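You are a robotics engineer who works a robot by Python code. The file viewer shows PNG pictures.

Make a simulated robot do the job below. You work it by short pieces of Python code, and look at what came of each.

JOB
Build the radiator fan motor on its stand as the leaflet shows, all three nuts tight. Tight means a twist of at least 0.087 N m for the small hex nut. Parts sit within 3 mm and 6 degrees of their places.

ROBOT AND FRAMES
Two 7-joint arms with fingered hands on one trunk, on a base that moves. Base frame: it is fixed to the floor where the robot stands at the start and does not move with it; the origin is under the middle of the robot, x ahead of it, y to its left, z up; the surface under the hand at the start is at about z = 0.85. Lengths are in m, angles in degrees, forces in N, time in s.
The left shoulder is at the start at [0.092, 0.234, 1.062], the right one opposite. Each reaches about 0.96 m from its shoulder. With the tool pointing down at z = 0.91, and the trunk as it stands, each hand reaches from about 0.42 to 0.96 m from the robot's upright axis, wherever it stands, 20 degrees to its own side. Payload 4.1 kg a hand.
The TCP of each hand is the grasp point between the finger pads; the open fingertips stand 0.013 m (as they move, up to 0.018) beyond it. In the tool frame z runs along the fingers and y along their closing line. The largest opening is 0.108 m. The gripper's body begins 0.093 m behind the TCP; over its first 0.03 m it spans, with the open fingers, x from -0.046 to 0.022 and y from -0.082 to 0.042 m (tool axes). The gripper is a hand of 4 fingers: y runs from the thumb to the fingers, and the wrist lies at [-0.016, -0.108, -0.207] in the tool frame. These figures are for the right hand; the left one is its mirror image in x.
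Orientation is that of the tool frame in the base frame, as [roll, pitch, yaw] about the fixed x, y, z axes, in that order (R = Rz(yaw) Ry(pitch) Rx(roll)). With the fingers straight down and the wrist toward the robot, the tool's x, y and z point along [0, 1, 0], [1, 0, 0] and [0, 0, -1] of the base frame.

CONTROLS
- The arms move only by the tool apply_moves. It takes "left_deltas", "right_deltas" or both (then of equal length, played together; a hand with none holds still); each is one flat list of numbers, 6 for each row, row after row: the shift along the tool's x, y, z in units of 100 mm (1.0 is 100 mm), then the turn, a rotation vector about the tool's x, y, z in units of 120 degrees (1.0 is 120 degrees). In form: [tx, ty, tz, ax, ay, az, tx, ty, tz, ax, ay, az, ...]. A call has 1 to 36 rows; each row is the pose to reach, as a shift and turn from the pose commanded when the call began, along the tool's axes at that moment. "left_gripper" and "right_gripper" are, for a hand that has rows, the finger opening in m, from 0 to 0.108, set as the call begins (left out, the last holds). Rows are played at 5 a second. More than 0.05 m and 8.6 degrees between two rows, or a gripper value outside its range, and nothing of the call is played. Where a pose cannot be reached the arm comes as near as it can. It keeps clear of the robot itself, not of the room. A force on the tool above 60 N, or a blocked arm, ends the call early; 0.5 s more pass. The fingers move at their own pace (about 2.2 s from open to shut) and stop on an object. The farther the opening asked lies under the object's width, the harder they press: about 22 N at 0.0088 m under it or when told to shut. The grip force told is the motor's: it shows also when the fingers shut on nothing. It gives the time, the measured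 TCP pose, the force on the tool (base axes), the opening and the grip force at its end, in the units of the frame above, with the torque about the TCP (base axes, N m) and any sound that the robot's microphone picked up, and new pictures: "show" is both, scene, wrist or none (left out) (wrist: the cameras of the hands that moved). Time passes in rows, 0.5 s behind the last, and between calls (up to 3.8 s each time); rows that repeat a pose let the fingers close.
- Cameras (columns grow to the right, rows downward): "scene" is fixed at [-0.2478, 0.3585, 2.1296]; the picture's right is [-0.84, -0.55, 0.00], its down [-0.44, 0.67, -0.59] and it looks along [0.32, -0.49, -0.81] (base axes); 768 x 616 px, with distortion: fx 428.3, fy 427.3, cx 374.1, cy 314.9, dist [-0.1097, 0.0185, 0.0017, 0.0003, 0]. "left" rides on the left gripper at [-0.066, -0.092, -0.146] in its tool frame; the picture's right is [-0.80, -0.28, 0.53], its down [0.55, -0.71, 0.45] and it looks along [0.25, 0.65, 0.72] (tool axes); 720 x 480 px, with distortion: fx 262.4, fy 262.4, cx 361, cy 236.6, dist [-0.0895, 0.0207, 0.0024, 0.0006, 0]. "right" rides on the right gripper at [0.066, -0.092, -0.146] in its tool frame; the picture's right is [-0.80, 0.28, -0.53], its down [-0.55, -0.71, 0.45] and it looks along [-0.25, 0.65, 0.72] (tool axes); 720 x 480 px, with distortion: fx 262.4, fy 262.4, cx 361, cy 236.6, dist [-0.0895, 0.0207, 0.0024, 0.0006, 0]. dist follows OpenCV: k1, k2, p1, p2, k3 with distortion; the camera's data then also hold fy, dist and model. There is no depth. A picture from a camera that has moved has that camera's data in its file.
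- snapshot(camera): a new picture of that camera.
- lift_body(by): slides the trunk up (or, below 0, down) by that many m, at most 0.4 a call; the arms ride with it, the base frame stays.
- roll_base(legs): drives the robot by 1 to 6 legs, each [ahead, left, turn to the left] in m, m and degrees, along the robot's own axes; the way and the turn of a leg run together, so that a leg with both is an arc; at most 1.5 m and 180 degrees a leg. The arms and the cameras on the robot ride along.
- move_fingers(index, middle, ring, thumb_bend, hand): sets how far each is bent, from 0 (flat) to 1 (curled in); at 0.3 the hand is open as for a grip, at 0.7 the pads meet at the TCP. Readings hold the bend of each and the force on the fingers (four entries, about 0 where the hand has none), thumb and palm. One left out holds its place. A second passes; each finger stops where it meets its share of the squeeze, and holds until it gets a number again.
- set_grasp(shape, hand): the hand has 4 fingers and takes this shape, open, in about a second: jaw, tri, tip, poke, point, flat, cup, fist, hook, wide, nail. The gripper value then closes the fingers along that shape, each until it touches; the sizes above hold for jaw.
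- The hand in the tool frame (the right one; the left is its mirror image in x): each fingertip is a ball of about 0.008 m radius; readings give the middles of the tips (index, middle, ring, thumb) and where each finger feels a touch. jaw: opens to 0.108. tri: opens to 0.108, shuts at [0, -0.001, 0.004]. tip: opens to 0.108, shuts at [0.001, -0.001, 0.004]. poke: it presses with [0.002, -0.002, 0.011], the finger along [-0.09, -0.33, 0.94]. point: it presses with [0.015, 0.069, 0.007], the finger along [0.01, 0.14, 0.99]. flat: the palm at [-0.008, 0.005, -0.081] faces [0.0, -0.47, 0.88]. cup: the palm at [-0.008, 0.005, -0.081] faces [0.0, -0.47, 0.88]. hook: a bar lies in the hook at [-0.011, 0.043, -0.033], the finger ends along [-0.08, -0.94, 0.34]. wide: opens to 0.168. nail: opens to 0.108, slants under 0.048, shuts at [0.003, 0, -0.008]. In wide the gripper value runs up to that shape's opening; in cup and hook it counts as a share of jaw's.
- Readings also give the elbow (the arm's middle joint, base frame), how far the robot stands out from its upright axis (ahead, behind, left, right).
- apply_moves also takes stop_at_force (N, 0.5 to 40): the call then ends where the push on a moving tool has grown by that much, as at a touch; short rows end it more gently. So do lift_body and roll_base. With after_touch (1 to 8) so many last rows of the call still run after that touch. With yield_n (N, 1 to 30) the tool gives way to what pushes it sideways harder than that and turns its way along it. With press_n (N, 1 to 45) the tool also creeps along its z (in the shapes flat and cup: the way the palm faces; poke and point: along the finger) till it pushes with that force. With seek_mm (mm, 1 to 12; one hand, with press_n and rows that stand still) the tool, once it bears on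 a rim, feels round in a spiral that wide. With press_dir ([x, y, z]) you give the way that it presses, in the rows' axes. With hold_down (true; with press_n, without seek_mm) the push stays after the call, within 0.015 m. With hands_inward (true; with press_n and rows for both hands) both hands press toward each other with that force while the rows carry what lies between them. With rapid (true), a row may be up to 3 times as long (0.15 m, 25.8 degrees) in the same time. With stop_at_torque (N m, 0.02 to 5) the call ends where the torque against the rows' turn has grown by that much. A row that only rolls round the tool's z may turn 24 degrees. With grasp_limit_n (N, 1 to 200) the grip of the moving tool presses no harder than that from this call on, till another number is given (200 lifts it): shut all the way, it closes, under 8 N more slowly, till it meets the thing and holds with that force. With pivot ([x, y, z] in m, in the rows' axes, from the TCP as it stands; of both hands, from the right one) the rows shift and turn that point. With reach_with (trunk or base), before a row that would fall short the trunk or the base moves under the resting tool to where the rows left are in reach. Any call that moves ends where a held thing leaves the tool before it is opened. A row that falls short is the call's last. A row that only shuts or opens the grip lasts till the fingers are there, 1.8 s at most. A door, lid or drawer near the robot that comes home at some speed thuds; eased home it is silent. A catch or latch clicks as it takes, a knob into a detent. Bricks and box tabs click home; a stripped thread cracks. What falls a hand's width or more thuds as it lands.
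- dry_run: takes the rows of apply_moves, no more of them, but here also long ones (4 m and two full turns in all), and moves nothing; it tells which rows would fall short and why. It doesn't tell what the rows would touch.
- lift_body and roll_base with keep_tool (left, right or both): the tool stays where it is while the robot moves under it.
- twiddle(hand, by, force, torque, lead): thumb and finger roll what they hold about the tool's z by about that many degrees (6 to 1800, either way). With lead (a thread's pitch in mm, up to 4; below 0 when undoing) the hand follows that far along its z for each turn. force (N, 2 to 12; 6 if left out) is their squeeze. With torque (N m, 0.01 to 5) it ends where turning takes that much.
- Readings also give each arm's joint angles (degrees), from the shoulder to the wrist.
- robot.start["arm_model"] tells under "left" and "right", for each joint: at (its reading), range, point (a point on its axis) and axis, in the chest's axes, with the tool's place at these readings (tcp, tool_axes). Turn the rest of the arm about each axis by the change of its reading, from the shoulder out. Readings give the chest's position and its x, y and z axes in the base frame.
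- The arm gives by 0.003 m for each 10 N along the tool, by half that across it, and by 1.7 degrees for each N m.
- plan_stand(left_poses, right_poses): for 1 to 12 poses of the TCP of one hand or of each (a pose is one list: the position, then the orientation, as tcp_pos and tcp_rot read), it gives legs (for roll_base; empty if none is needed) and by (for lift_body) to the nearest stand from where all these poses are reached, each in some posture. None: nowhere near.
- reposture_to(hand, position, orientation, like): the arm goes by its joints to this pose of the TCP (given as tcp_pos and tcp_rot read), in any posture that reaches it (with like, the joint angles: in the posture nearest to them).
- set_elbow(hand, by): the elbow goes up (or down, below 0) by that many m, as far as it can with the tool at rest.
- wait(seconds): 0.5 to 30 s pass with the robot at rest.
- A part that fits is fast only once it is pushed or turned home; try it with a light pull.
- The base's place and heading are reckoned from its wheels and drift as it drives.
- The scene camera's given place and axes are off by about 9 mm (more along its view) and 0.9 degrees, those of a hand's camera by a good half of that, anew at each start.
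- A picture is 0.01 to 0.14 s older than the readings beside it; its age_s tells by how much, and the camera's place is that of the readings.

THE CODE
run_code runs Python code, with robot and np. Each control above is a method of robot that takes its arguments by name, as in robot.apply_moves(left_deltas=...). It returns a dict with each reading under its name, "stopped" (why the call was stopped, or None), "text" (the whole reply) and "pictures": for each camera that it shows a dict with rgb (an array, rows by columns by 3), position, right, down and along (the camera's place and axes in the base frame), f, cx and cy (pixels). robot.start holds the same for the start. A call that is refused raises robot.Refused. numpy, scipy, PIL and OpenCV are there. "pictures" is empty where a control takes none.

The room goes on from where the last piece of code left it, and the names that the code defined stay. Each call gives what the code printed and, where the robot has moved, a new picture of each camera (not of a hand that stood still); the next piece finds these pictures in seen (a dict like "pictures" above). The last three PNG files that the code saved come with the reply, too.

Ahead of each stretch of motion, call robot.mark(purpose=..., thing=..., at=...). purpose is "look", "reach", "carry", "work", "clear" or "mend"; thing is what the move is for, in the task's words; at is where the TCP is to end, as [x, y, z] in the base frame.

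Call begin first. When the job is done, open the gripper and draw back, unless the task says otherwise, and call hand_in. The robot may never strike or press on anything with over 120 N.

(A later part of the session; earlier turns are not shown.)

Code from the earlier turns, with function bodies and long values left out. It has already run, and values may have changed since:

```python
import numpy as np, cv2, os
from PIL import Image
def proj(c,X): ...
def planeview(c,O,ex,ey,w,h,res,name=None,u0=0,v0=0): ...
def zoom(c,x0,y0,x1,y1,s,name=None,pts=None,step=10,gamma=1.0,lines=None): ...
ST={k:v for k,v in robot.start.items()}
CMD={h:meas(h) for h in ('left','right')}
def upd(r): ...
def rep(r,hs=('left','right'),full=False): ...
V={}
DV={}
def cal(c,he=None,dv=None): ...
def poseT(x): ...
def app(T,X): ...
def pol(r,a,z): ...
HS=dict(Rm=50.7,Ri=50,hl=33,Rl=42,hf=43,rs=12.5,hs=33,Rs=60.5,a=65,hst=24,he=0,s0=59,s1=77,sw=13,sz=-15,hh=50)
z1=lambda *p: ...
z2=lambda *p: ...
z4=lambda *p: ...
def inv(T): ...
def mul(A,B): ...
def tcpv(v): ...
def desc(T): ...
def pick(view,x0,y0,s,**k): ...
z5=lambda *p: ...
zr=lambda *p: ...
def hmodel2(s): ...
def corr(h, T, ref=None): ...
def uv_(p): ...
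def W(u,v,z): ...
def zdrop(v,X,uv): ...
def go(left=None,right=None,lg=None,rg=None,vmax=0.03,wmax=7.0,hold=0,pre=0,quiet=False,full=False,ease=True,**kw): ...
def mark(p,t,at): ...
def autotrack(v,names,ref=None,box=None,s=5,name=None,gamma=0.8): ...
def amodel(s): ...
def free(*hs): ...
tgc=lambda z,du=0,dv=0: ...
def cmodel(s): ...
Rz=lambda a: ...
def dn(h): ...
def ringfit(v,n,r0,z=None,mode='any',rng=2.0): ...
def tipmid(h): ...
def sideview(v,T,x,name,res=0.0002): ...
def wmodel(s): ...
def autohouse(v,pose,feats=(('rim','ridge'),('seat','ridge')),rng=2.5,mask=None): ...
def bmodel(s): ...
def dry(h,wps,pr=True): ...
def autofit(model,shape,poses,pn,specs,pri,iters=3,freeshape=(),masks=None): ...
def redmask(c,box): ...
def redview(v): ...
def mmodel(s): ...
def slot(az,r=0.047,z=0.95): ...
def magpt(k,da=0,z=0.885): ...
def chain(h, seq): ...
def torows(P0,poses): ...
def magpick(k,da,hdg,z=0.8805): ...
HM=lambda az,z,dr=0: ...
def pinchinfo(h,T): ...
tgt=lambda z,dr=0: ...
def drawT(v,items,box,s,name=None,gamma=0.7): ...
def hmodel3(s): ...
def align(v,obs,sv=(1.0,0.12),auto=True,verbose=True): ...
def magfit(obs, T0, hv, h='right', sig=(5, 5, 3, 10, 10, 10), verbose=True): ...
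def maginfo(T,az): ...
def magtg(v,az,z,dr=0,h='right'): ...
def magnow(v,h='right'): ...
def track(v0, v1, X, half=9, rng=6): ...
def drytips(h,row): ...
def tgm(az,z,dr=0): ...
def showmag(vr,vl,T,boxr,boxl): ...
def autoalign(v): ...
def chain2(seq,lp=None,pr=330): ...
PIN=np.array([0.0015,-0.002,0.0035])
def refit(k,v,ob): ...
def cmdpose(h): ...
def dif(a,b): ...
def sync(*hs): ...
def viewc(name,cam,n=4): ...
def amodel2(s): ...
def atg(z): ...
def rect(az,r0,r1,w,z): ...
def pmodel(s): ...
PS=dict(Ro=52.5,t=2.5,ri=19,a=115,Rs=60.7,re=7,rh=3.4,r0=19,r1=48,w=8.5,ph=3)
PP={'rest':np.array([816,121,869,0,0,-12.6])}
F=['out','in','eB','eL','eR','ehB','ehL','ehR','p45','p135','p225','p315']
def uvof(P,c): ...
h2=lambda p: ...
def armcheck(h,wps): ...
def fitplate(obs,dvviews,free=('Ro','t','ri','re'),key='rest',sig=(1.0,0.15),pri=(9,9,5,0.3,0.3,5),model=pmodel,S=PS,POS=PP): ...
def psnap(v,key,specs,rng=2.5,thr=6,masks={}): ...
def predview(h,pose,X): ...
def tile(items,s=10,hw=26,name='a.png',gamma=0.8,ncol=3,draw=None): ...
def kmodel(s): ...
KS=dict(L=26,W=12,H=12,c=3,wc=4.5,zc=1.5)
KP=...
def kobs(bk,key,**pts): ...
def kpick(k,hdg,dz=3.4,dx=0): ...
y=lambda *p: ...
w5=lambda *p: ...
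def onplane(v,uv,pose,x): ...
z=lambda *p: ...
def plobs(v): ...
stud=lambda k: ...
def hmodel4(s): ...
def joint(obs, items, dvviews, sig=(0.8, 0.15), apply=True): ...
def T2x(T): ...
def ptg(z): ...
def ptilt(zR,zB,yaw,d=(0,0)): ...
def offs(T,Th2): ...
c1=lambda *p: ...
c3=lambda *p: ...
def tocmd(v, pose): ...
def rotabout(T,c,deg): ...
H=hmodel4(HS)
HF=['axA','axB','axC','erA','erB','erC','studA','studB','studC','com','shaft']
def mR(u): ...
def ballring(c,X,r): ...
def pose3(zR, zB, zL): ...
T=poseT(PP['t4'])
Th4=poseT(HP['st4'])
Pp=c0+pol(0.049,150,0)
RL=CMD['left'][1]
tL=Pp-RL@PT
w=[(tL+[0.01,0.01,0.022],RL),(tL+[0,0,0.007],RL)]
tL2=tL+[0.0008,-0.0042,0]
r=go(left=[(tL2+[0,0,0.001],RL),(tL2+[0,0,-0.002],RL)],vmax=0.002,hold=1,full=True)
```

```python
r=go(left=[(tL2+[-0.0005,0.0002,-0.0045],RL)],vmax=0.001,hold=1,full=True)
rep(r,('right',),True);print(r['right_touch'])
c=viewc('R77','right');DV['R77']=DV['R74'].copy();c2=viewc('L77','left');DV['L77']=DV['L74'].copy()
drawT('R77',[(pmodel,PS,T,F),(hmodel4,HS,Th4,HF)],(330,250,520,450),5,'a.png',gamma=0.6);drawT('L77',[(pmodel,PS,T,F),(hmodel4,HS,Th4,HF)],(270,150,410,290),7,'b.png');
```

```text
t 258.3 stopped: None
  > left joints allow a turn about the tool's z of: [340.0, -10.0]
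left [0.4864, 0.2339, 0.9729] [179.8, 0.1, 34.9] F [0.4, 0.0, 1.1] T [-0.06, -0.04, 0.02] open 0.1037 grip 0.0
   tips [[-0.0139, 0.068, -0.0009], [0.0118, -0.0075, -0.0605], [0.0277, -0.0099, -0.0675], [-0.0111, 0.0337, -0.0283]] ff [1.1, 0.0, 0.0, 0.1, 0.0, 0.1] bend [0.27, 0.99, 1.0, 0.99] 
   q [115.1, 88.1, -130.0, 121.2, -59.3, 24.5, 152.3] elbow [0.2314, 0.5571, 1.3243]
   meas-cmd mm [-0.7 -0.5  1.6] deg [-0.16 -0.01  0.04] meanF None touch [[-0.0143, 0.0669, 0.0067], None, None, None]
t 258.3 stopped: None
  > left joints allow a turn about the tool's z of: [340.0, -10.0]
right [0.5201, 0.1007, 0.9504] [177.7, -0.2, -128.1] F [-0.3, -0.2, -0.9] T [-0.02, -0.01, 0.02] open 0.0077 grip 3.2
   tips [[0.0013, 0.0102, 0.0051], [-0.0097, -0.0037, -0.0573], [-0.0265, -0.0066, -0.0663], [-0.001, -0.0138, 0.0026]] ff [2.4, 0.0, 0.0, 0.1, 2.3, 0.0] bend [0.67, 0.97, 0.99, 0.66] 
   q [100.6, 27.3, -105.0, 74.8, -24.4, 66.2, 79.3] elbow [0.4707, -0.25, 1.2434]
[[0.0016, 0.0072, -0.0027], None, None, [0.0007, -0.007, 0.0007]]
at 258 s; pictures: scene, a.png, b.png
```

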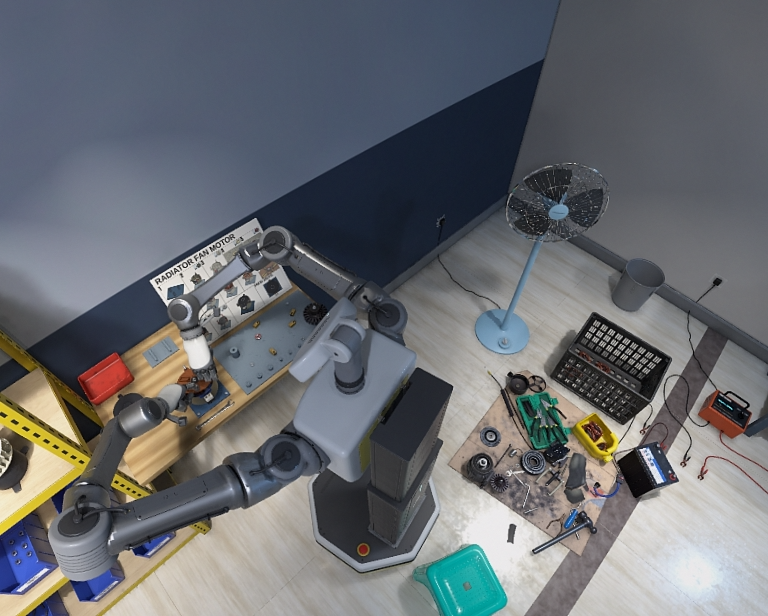

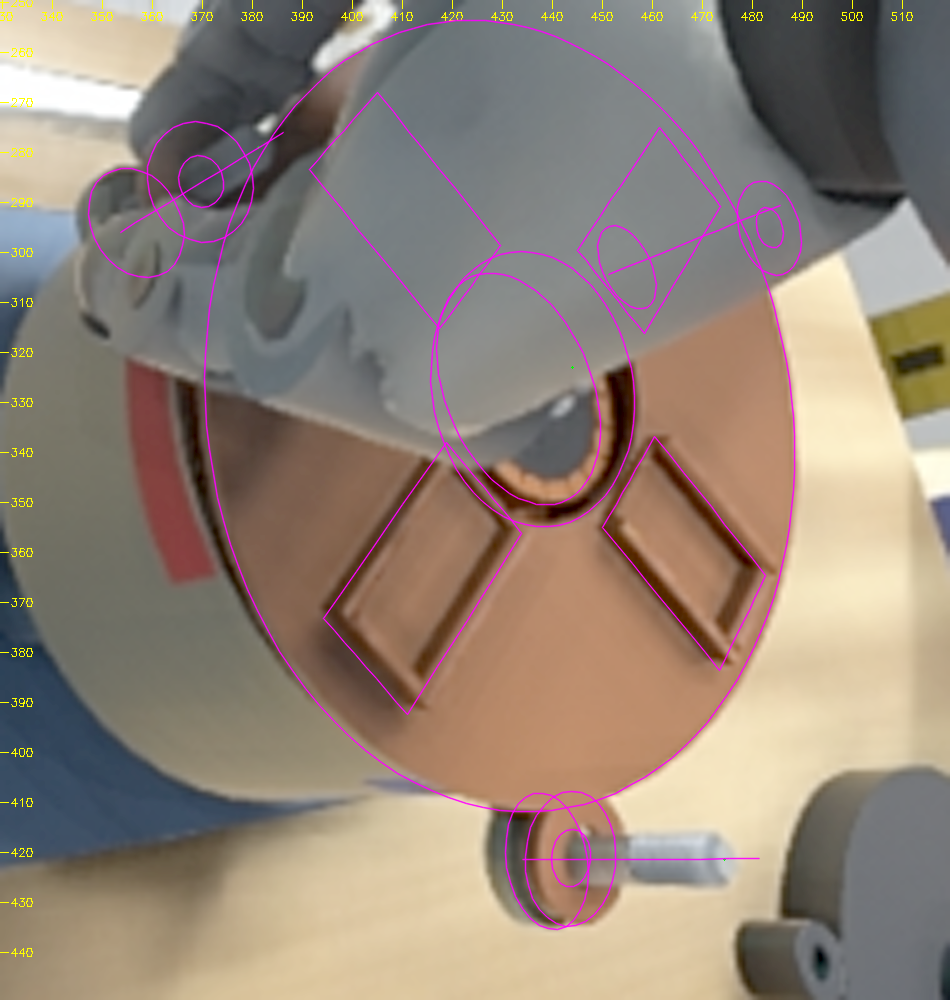

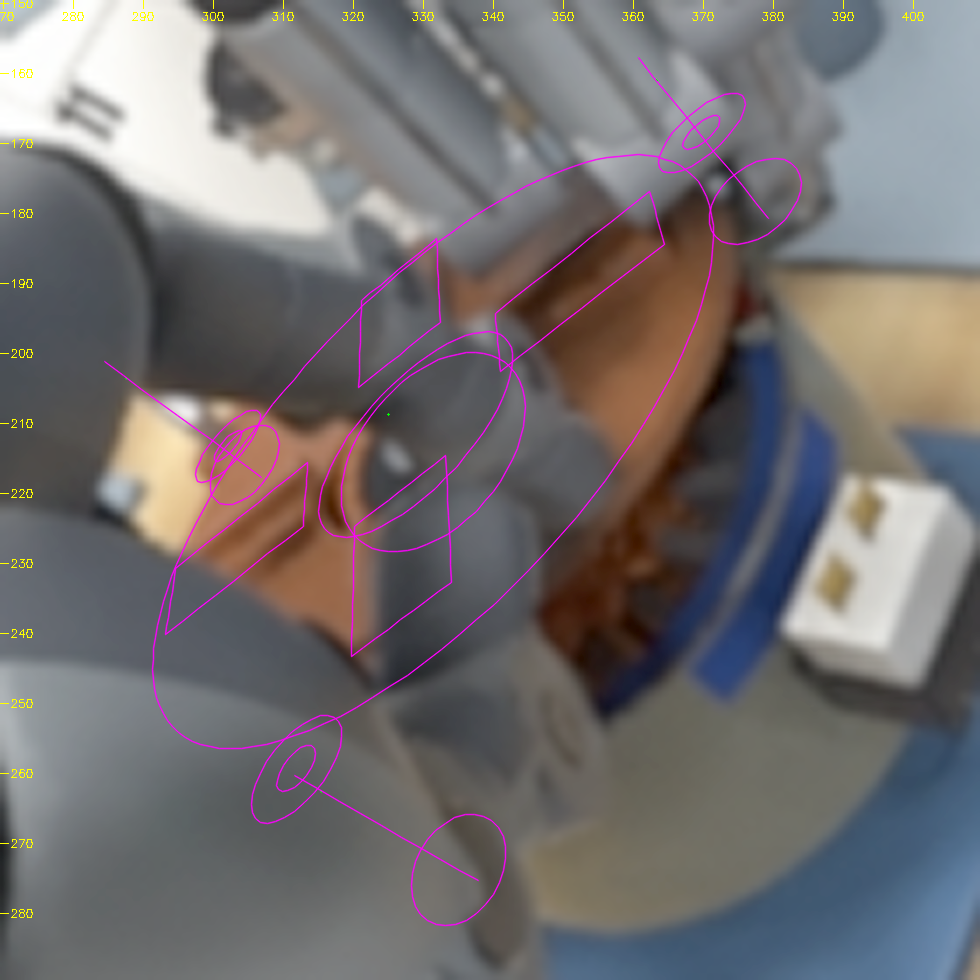

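```python
pr,Rr=CMD['right']
r=go(left=[(tL2+[-0.0012,0.0006,-0.0063],RL)],right=[(pr+[0,0,0.0025],Rr)],vmax=0.0006,hold=1,full=True)
c=viewc('R78','right');DV['R78']=DV['R74'].copy();c2=viewc('L78','left');DV['L78']=DV['L74'].copy()
drawT('R78',[(pmodel,PS,T,F),(hmodel4,HS,Th4,HF)],(330,250,520,450),5,'a.png',gamma=0.6);zoom(c2,270,150,410,290,7,'b.png',gamma=0.7);
```

```text
t 259.7 stopped: None
  > left joints allow a turn about the tool's z of: [340.0, -10.0]
  > right joints allow a turn about the tool's z of: [120.0, -280.0]
left [0.4867, 0.2357, 0.9692] [179.9, 0.2, 34.9] F [0.8, 0.0, 0.3] T [-0.01, 0.03, 0.01] open 0.1037 grip 0.0
   tips [[-0.0148, 0.0675, -0.0002], [0.0118, -0.0075, -0.0605], [0.0277, -0.0099, -0.0675], [-0.0111, 0.0337, -0.0283]] ff [0.0, 0.0, 0.0, 0.1, 0.0, 0.0] bend [0.28, 0.99, 1.0, 0.99] 
   q [114.8, 87.9, -130.2, 121.1, -59.5, 24.2, 152.3] elbow [0.2343, 0.5556, 1.3225]
right [0.5205, 0.1013, 0.952] [177.7, -0.2, -128.1] F [-0.6, -0.4, -0.7] T [-0.03, 0.0, -0.01] open 0.0073 grip 3.3
   tips [[0.0025, 0.0101, 0.0044], [-0.0097, -0.0037, -0.0573], [-0.0265, -0.0066, -0.0663], [-0.001, -0.0138, 0.0026]] ff [2.1, 0.0, 0.0, 0.0, 1.8, 0.1] bend [0.68, 0.97, 0.99, 0.66] 
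   q [100.8, 27.3, -105.0, 74.7, -24.3, 66.4, 79.3] elbow [0.4681, -0.2474, 1.244]
   meas-cmd mm [ 0.3  0.9 -0.3] deg [-0.14  0.12  0.04] meanF None touch None
   meas-cmd mm [ 0.4  1.1 -0.8] deg [-0.18  0.14  0.1 ] meanF None touch [[0.0009, 0.0074, -0.0031], None, None, [0.0002, -0.0079, -0.0036]]
at 260 s; pictures: scene, left, a.png, b.png
```

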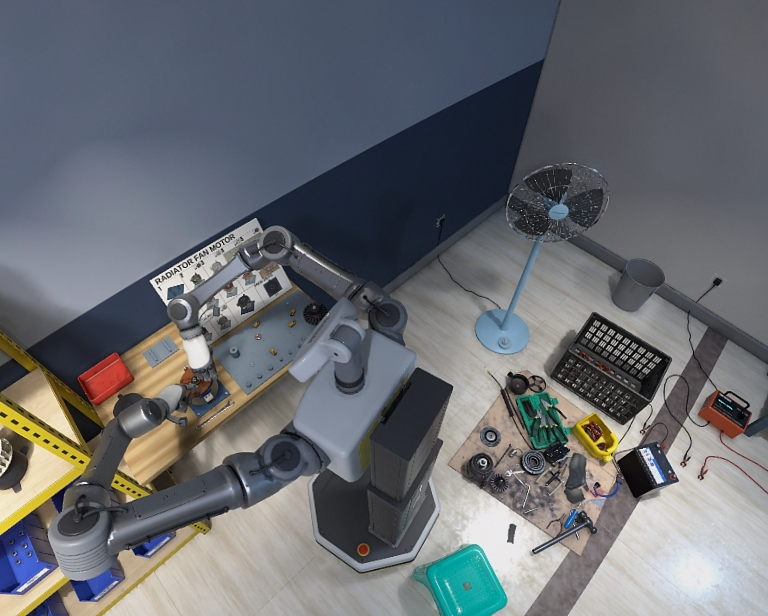

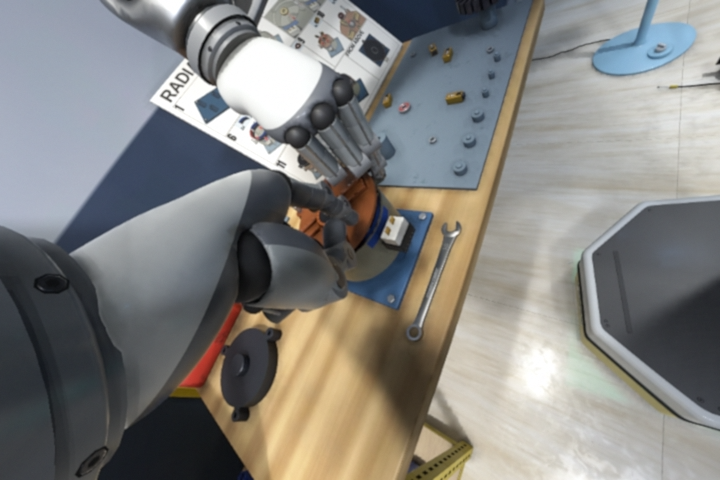

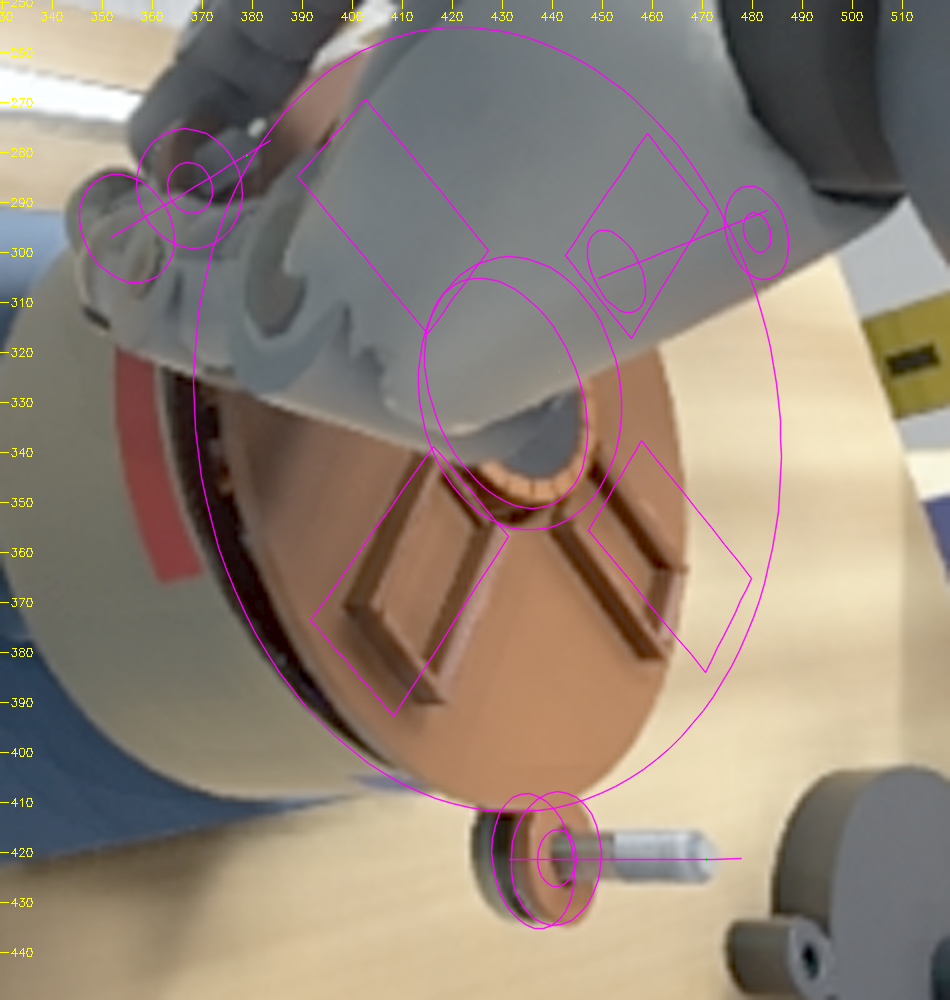

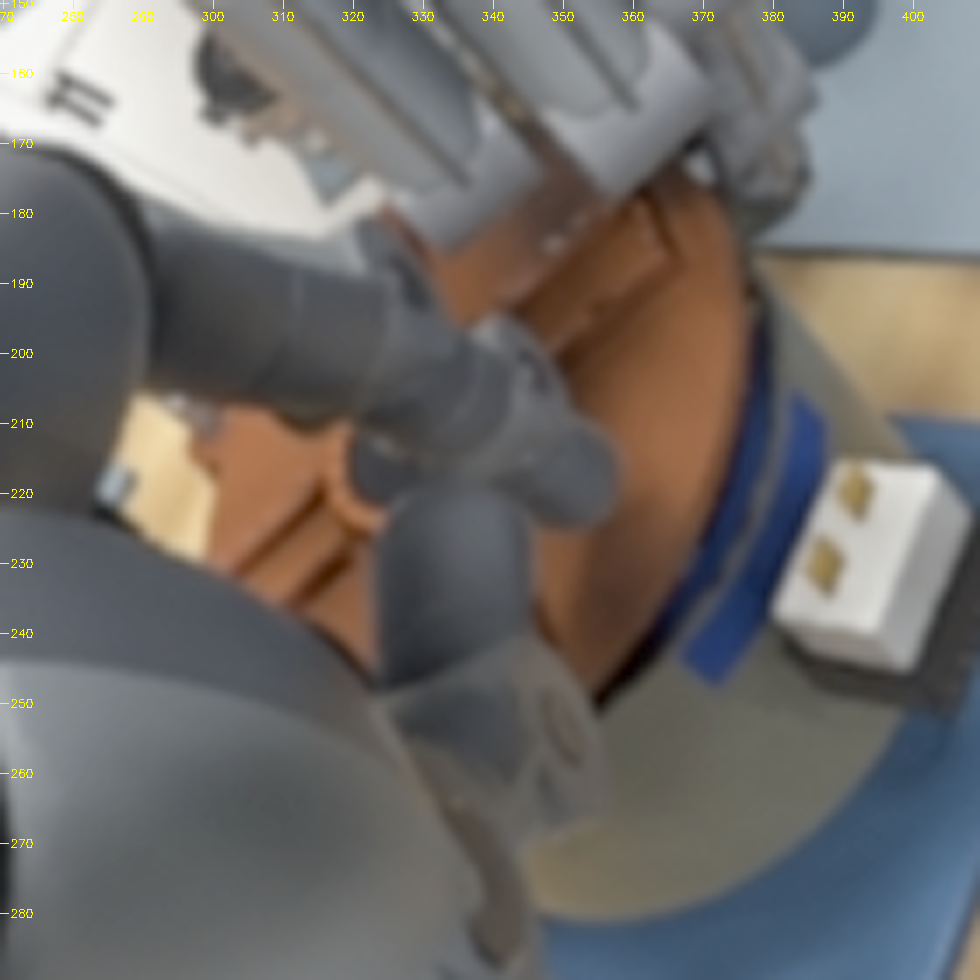

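```python
pr,Rr=CMD['right'];pl=CMD['left'][0]
mark('carry','brush plate',pr+[0,0,-0.008])
r=go(left=[(pl+[0.002,0.004,0.02],RL)],right=[(pr+[0,0,-0.008],Rr)],vmax=0.005,hold=0,full=False)
pr2=CMD['right'][0]
mark('clear','brush plate',pr2+[0,0,0.045])
r=go(left=[(np.array([0.53,0.26,1.008]),RL),(np.array([0.578,0.275,1.005]),RL)],right=[(pr2+[0,0,0.02],Rr),(pr2+[-0.002,-0.004,0.045],Rr)],rg=0.03,pre=2,vmax=0.02,full=False)
r=upd(robot.set_grasp(shape='tri',hand='left'))
c=viewc('R79','right');DV['R79']=DV['R74'].copy();c2=viewc('L79','left');DV['L79']=DV['L74'].copy()
PP['in']=np.array([556.42,148.69,940.6,0,0,-12.3]);T=poseT(PP['in'])
drawT('R79',[(pmodel,PS,T,F),(hmodel4,HS,Th4,HF)],(300,260,490,450),5,'a.png',gamma=0.6);drawT('L79',[(pmodel,PS,T,F),(hmodel4,HS,Th4,HF)],(365,135,525,275),6,'b.png');
```

```text
t 261.2 stopped: None
  > left joints allow a turn about the tool's z of: [340.0, -10.0]
  > right joints allow a turn about the tool's z of: [120.0, -270.0]
left [0.4888, 0.2383, 0.989] [179.9, 0.1, 34.8] F [-0.4, -0.3, 1.2] T [0.0, 0.0, -0.03] open 0.1037 grip 0.0
right [0.5201, 0.0998, 0.9467] [177.7, 0.0, -128.0] F [0.4, -0.7, 4.4] T [0.0, 0.01, 0.03] open 0.0076 grip 2.8
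   meas-cmd mm [ 0.4 -0.5 -0.5] deg [-0.08  0.04 -0.06] meanF None touch None
   meas-cmd mm [ 0.  -0.4  1.9] deg [-0.02  0.01  0.2 ] meanF None touch [[0.0006, 0.0072, 0.0047], None, None, [0.0001, -0.0078, 0.0009]]
t 265.2 stopped: None
  > left joints allow a turn about the tool's z of: [330.0, -20.0]
  > right joints allow a turn about the tool's z of: [130.0, -280.0]
left [0.5794, 0.2746, 1.0045] [-180.0, 0.2, 34.8] F [0.7, 0.0, -0.4] T [0.01, 0.04, -0.04] open 0.1037 grip 0.1
right [0.5185, 0.0976, 0.9903] [177.7, 0.0, -128.2] F [0.4, -0.6, -0.3] T [-0.01, 0.0, -0.02] open 0.0302 grip 0.0
   meas-cmd mm [ 1.4 -0.4 -0.5] deg [-0.05  0.18 -0.06] meanF None touch None
   meas-cmd mm [0.4 1.4 0.5] deg [-0.02  0.01  0.  ] meanF None touch None
at 266 s; pictures: scene, right, left, a.png, b.png
```

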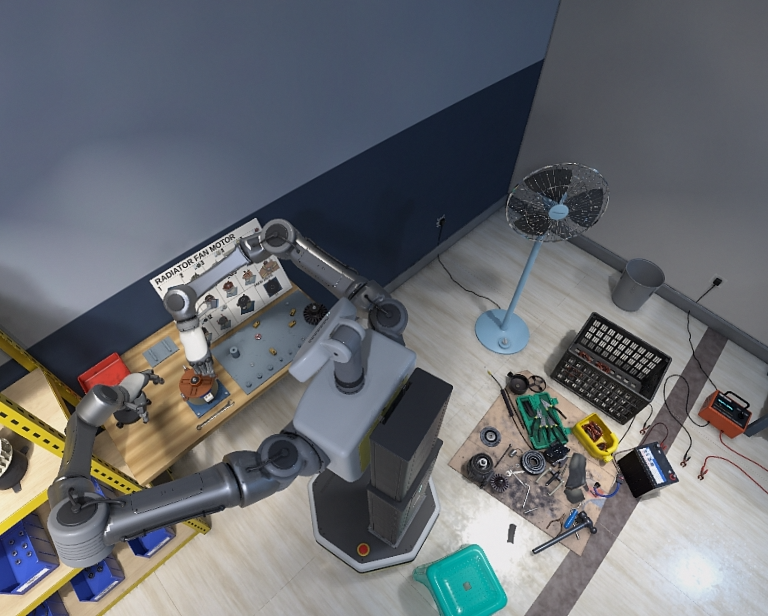

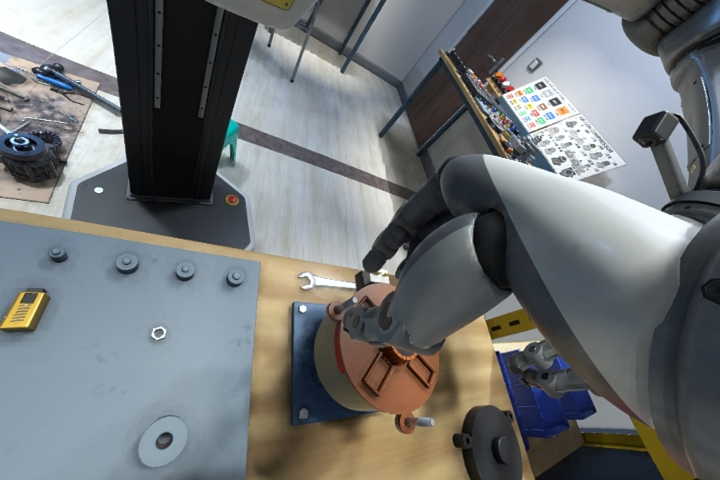

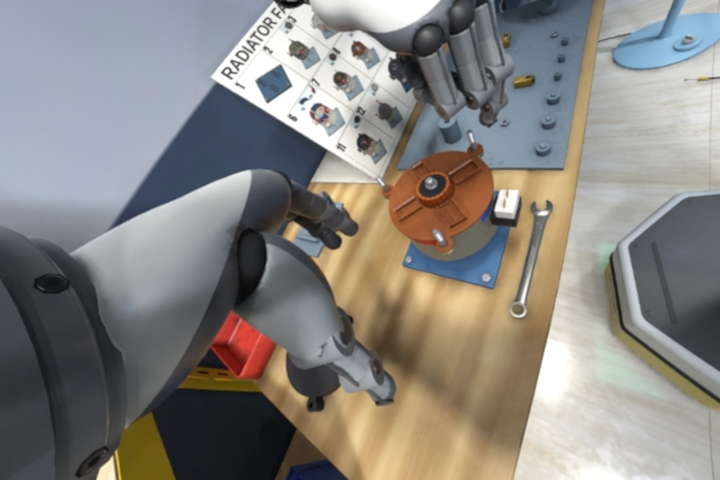

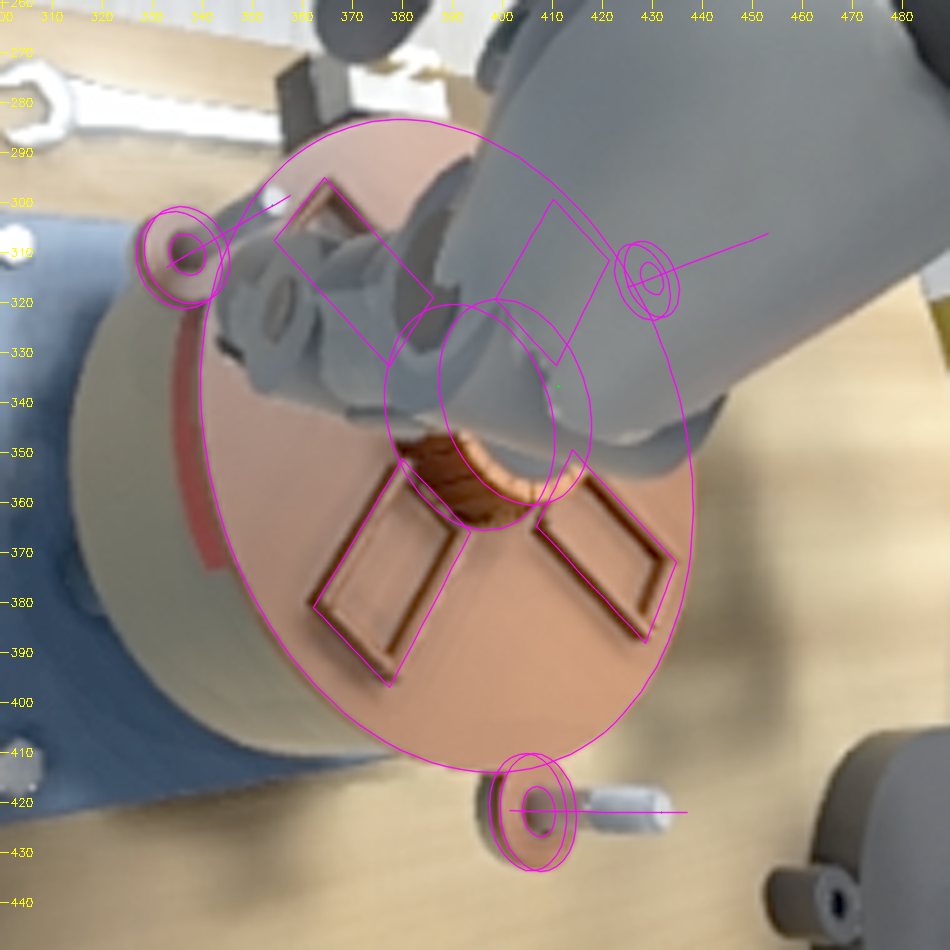

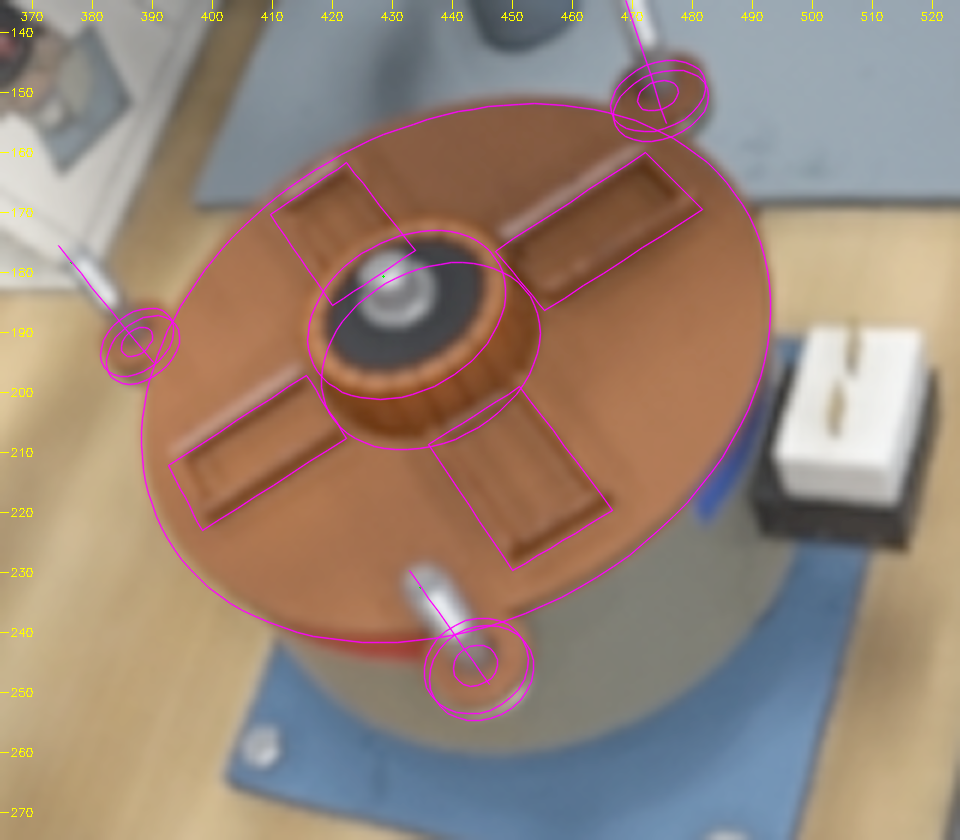

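```python
zoom(V['R79'],352,340,445,405,11,'a.png',gamma=0.8)
zoom(V['L79'],385,150,490,238,10,'b.png',gamma=0.8)
print(KS,KP,PIN)
```

```text
{'L': np.float64(24.004436374185993), 'W': np.float64(11.677139346346218), 'H': np.float64(11.591446544106894), 'c': np.float64(3.2286367319194045), 'wc': np.float64(4.019744514954702), 'zc': 1.5} {'br1': array([469.8865, -97.1404, 867.124 ,   0.0045,   0.0087, 169.6409]), 'br2': array([ 597., -153.,  868.,    0.,    0.,  -90.]), 'br3': array([ 518., -265.,  868.,    0.,    0.,  100.]), 'br4': array([ 484., -228.,  868.,    0.,    0., -100.])} [ 0.0015 -0.002   0.0035]
at 266 s; pictures: a.png, b.png
```

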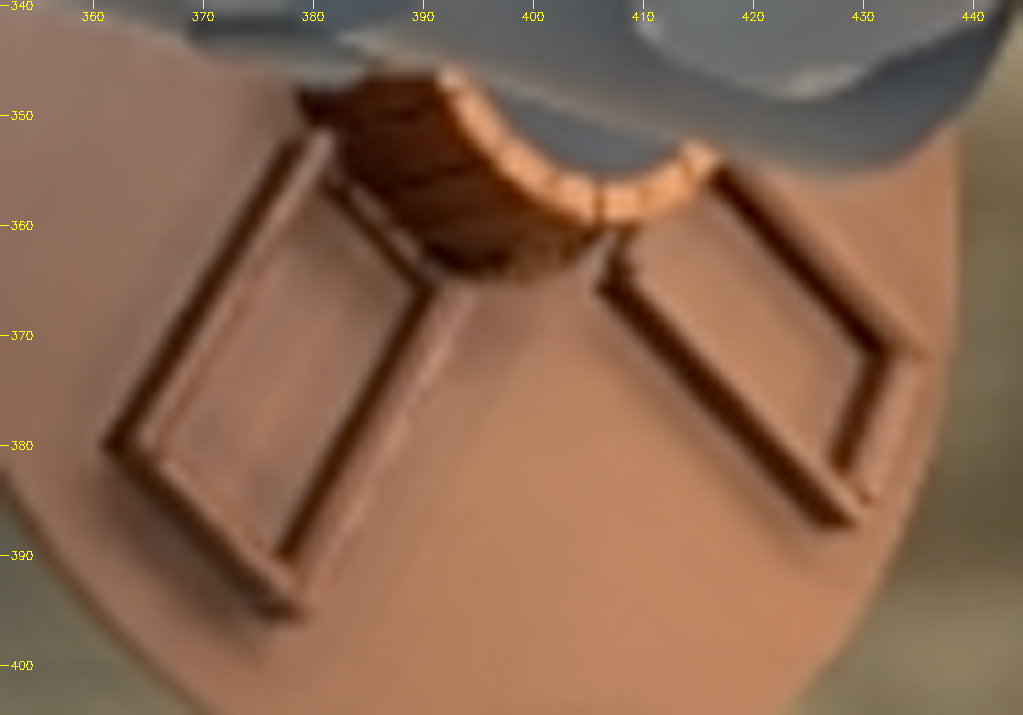

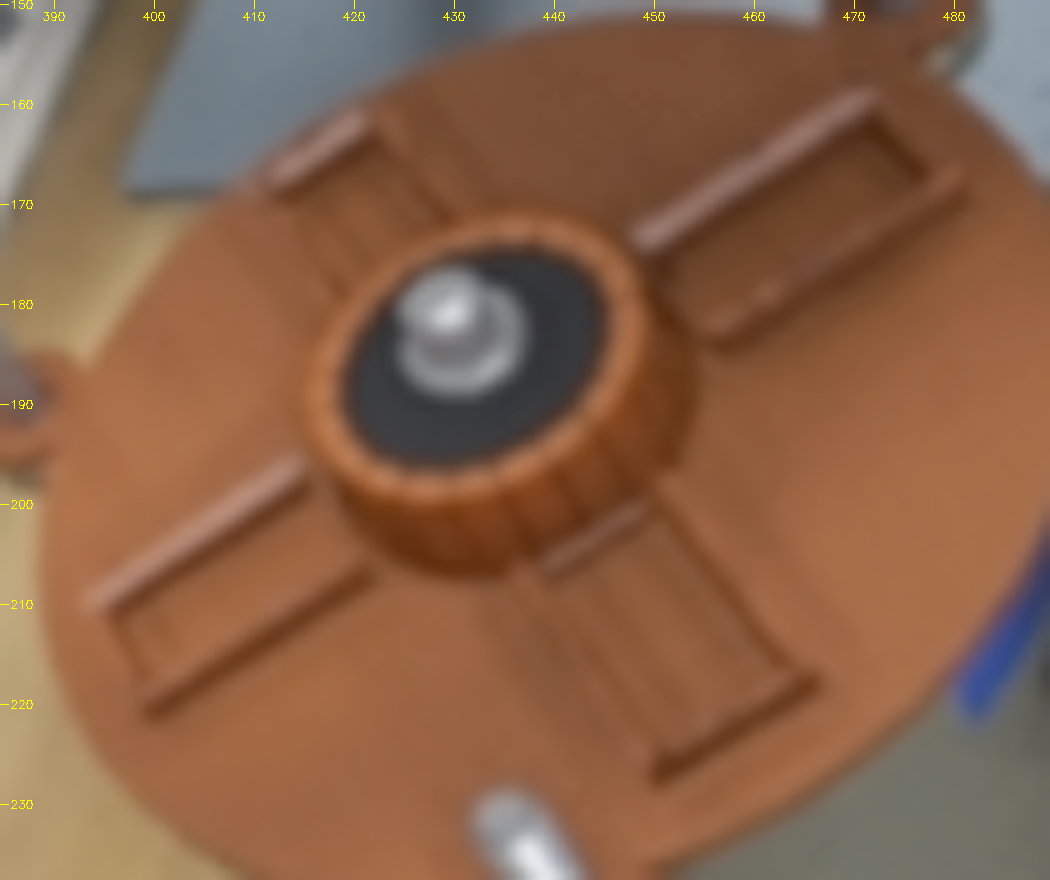

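```python
def pockview(v,key,az,z,res=0.1):
    Tp=poseT(PP[key]);e=Tp[1]@pol(1,az,0);t=Tp[1]@pol(1,az+90,0);O=Tp[0]+Tp[1]@np.array([0,0,z/1000])
    im=planeview(cal(v),O,e,-t,0.054,0.014,res/1000,None,0.014,-0.014).copy()
    for r_ in range(15,54,5):
        x=int((r_-14)/res);cv2.line(im,(x,0),(x,10),(255,255,0),1);cv2.putText(im,str(r_),(x-8,22),0,0.4,(255,255,0),1)
    for w_ in (-10,-5,0,5,10):
        y=int((w_+14)/res);cv2.line(im,(0,y),(10,y),(255,255,0),1);cv2.putText(im,str(-w_),(12,y+4),0,0.4,(255,255,0),1)
    cv2.putText(im,'%s %d z%g'%(v,az,z),(150,270),0,0.5,(255,255,255),1)
    return im
rows=[np.hstack([pockview(v,k,az,3) for v,k in (('R73','t3'),('R74','t4'),('R79','in'))]) for az in (315,45)]
rows.append(np.hstack([pockview('L79','in',az,3) for az in (45,135,225)]))
Image.fromarray(np.vstack(rows)).save('a.png')
```

```text
at 266 s; pictures: a.png
```

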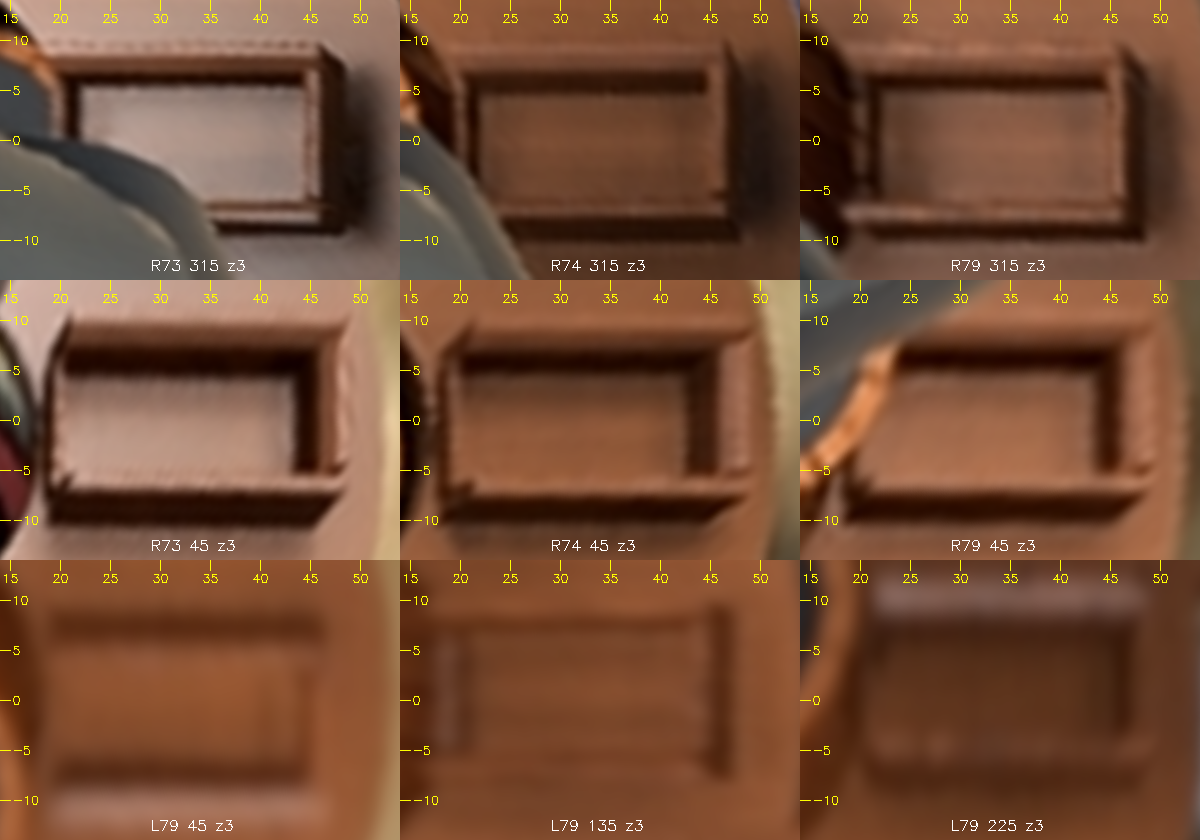

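```python
def bestviews(P,n=6,names=None):
    out=[]
    for v in (names or V):
        if V[v]['cam']=='scene' or not isinstance(v,str): continue
        try: c=cal(v)
        except Exception: continue
        d=np.array(P)-c['position']
        if d@c['along']<0.55*np.linalg.norm(d): continue
        u=proj(c,np.array(P))
        if 15<u[0]<705 and 15<u[1]<465 and not (V[v]['cam']=='right' and u[0]>400 and 150<u[1]<400): out.append((round(np.linalg.norm(d),3),v,np.round(u).astype(int).tolist(),v in DV))
    return sorted(out)[:n]
for k in KP: print(k,bestviews(KP[k][:3]/1000,14))
```

```text
br1 [(np.float64(0.157), 'R35', [155, 357], False), (np.float64(0.166), 'R13', [390, 356], False), (np.float64(0.171), 'R12', [386, 364], False), (np.float64(0.186), 'R34', [157, 361], False), (np.float64(0.187), 'R40', [253, 222], False), (np.float64(0.191), 'R11', [317, 357], True), (np.float64(0.202), 'R63', [344, 301], True), (np.float64(0.202), 'R64', [344, 301], True), (np.float64(0.202), 'R65', [344, 301], True), (np.float64(0.202), 'R66', [344, 301], True), (np.float64(0.202), 'R68', [341, 303], True), (np.float64(0.203), 'R67', [344, 302], True), (np.float64(0.206), 'R39', [253, 240], False), (np.float64(0.209), 'L11', [350, 163], False)]
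br2 [(np.float64(0.168), 'R29', [221, 273], False), (np.float64(0.194), 'R28', [215, 285], False), (np.float64(0.205), 'R30', [214, 292], False), (np.float64(0.211), 'R35', [327, 213], False), (np.float64(0.215), 'R50', [134, 420], False), (np.float64(0.233), 'R34', [312, 229], False), (np.float64(0.248), 'R49', [140, 413], False), (np.float64(0.269), 'R68', [465, 406], True), (np.float64(0.271), 'R63', [466, 403], True), (np.float64(0.271), 'R64', [466, 403], True), (np.float64(0.271), 'R65', [466, 403], True), (np.float64(0.271), 'R66', [466, 403], True), (np.float64(0.271), 'R67', [466, 404], True), (np.float64(0.274), 'R40', [379, 182], False)]
br3 [(np.float64(0.202), 'R45', [331, 238], False), (np.float64(0.222), 'R44', [317, 252], False), (np.float64(0.231), 'R28', [382, 359], False), (np.float64(0.24), 'R30', [374, 363], False), (np.float64(0.296), 'R11', [488, 458], True), (np.float64(0.333), 'R1', [390, 400], True), (np.float64(0.333), 'R10', [390, 400], True), (np.float64(0.333), 'R3', [390, 400], True), (np.float64(0.333), 'R4', [390, 400], True), (np.float64(0.333), 'R5', [390, 400], True), (np.float64(0.333), 'R6', [390, 400], True), (np.float64(0.334), 'R2', [390, 400], False), (np.float64(0.334), 'R7', [390, 400], True), (np.float64(0.334), 'R8', [390, 400], True)]
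br4 [(np.float64(0.195), 'R29', [382, 432], False), (np.float64(0.196), 'R35', [386, 394], False), (np.float64(0.216), 'R45', [298, 185], False), (np.float64(0.218), 'R28', [357, 426], False), (np.float64(0.218), 'R34', [362, 394], False), (np.float64(0.228), 'R30', [350, 426], False), (np.float64(0.236), 'R39', [391, 323], False), (np.float64(0.236), 'R44', [288, 203], False), (np.float64(0.305), 'R1', [351, 394], True), (np.float64(0.305), 'R10', [351, 394], True), (np.float64(0.305), 'R3', [351, 393], True), (np.float64(0.305), 'R4', [351, 393], True), (np.float64(0.305), 'R5', [351, 393], True), (np.float64(0.305), 'R6', [351, 393], True)]
at 266 s; pictures: none, as the robot has not moved
```

```python
def drawk(c,v,P):
    k=min(KP,key=lambda k:np.linalg.norm(KP[k][:3]/1000-np.array(P)));M=kmodel(KS);T=poseT(KP[k])
    return [proj(c,app(T,M[f]/1000)) for f in ('top','carb')]
it=[(v,KP['br2'][:3]/1000) for v in ('R29','R35','R50','R68')]+[(v,KP['br3'][:3]/1000) for v in ('R45','R44','R28','R30')]+[(v,KP['br4'][:3]/1000) for v in ('R29','R35','R45','R39')]
bk=tile(it,s=6,hw=28,name='a.png',ncol=4)
tile(it,s=6,hw=28,name='b.png',ncol=4,draw=drawk);
```

```text
at 266 s; pictures: a.png, b.png
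```

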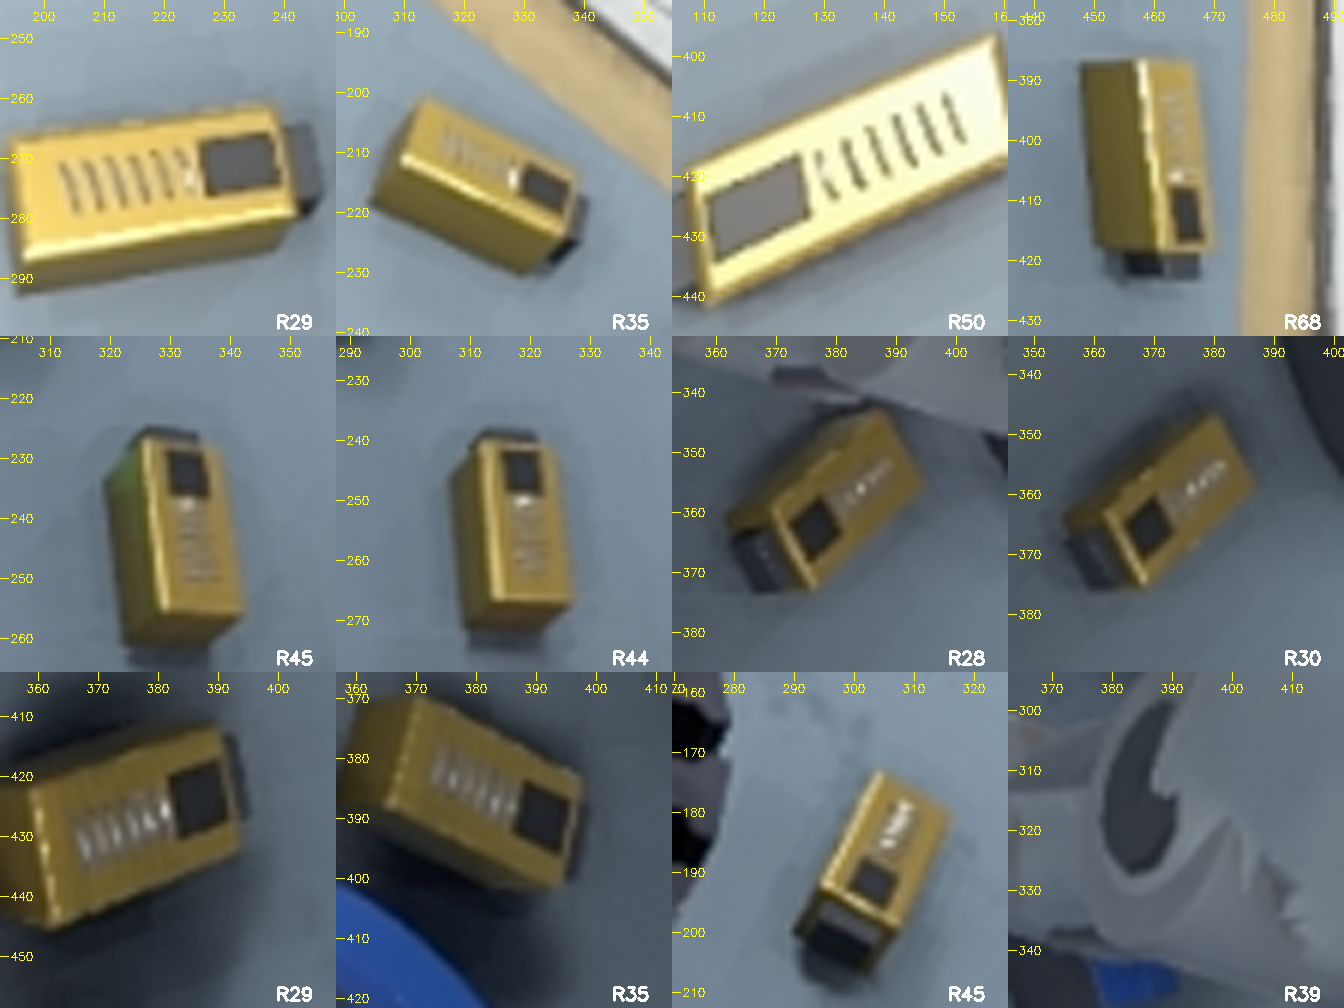

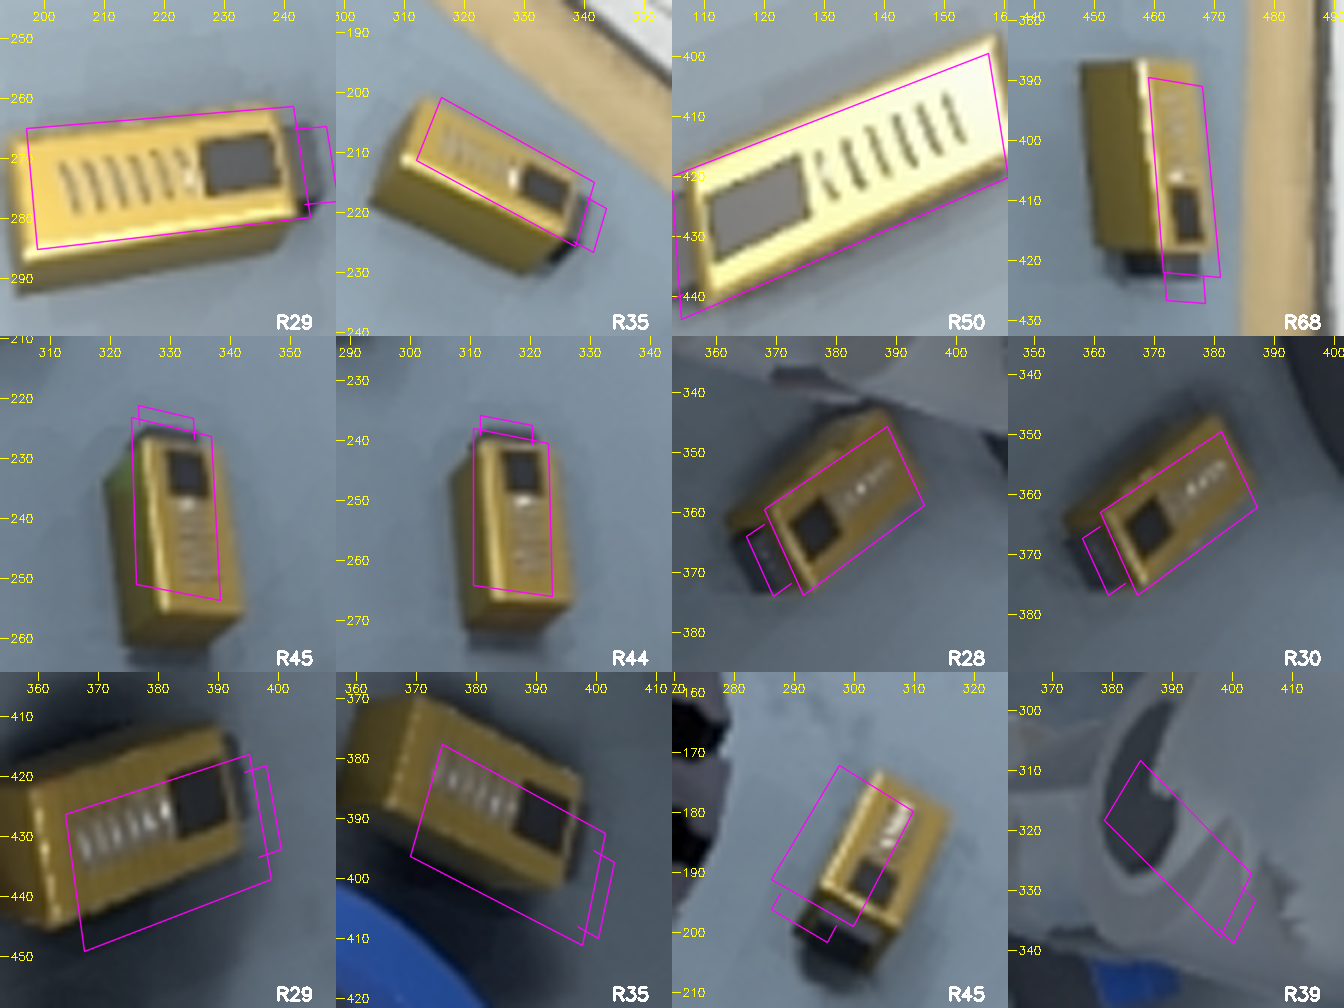

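```python
ob=kobs(bk,'br2',FL=[(276,102),(582,172),(1215,250)],FR=[(299,209),(561,236),(1157,250)],BL=[(8,140),(424,96),(1194,62)],BR=[(24,263),(399,159),(1138,59)],BRb=[(16,295),(372,202),(1080,61)],FRb=[(283,243),(527,278),(1093,247)])
ob+=kobs(bk,'br3',FL=[(139,436),(472,441),(812,590)],FR=[(212,445),(545,445),(776,517)],BL=[(160,613),(493,603),(926,485)],BR=[(244,616),(574,603),(887,408)],BLb=[(123,648),(467,631)],BRb=(207,648),FLb=[(103,482),(449,473)])
ob+=kobs(bk,'br4',FL=[(219,724),(582,775),(898,927)],FR=[(243,848),(563,890),(817,886)],BL=[(29,787),(423,696),(950,812)],BR=[(50,931),(388,808),(878,768)],FLb=(876,972),FRb=(794,932))
for k in ('br2','br3','br4'): KP[k][2]=867.3
import io,contextlib
def quiet(f,*a,keep=None,**k):
    s=io.StringIO()
    with contextlib.redirect_stdout(s): o=f(*a,**k)
    L=s.getvalue().split('\n');print('\n'.join(l for l in L if l and not l.startswith('  ')));return o
out=quiet(joint,ob,{k:(kmodel,KS,KP,(9,9,0.5,0.05,0.05,15)) for k in ('br2','br3','br4')},['R29','R35','R45','R44','R28'],sig=(0.8,0.15),apply=False)
KP.update(out)
tile(it,s=6,hw=28,name='b.png',ncol=4,draw=drawk)
tile([('R79',KP['br1'][:3]/1000),('L79',KP['br1'][:3]/1000),('R68',KP['br1'][:3]/1000)],s=8,hw=28,name='a.png',draw=drawk);
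```

```text
br2 [ 596.95 -150.19  867.15   -0.     -0.01  -86.44] +- [0.41 0.11 0.34 0.05 0.05 0.32]
br3 [ 519.26 -266.    867.7     0.01   -0.01  107.15] +- [0.36 0.45 0.4  0.05 0.05 0.39]
br4 [ 488.4  -223.68  867.29   -0.     -0.01  -97.82] +- [0.32 0.32 0.34 0.05 0.05 0.31]
R29 [ 0.41  1.36 -1.43  0.04  0.02  0.13]
R35 [-0.13  0.93 -0.44  0.03  0.01  0.01]
R45 [-1.43  0.55  0.28 -0.02  0.11  0.04]
R44 [-0.6  -0.07 -0.31 -0.03  0.05 -0.02]
R28 [ 0.45  0.41 -0.27  0.02  0.01  0.02]
at 266 s; pictures: b.png, a.png
```

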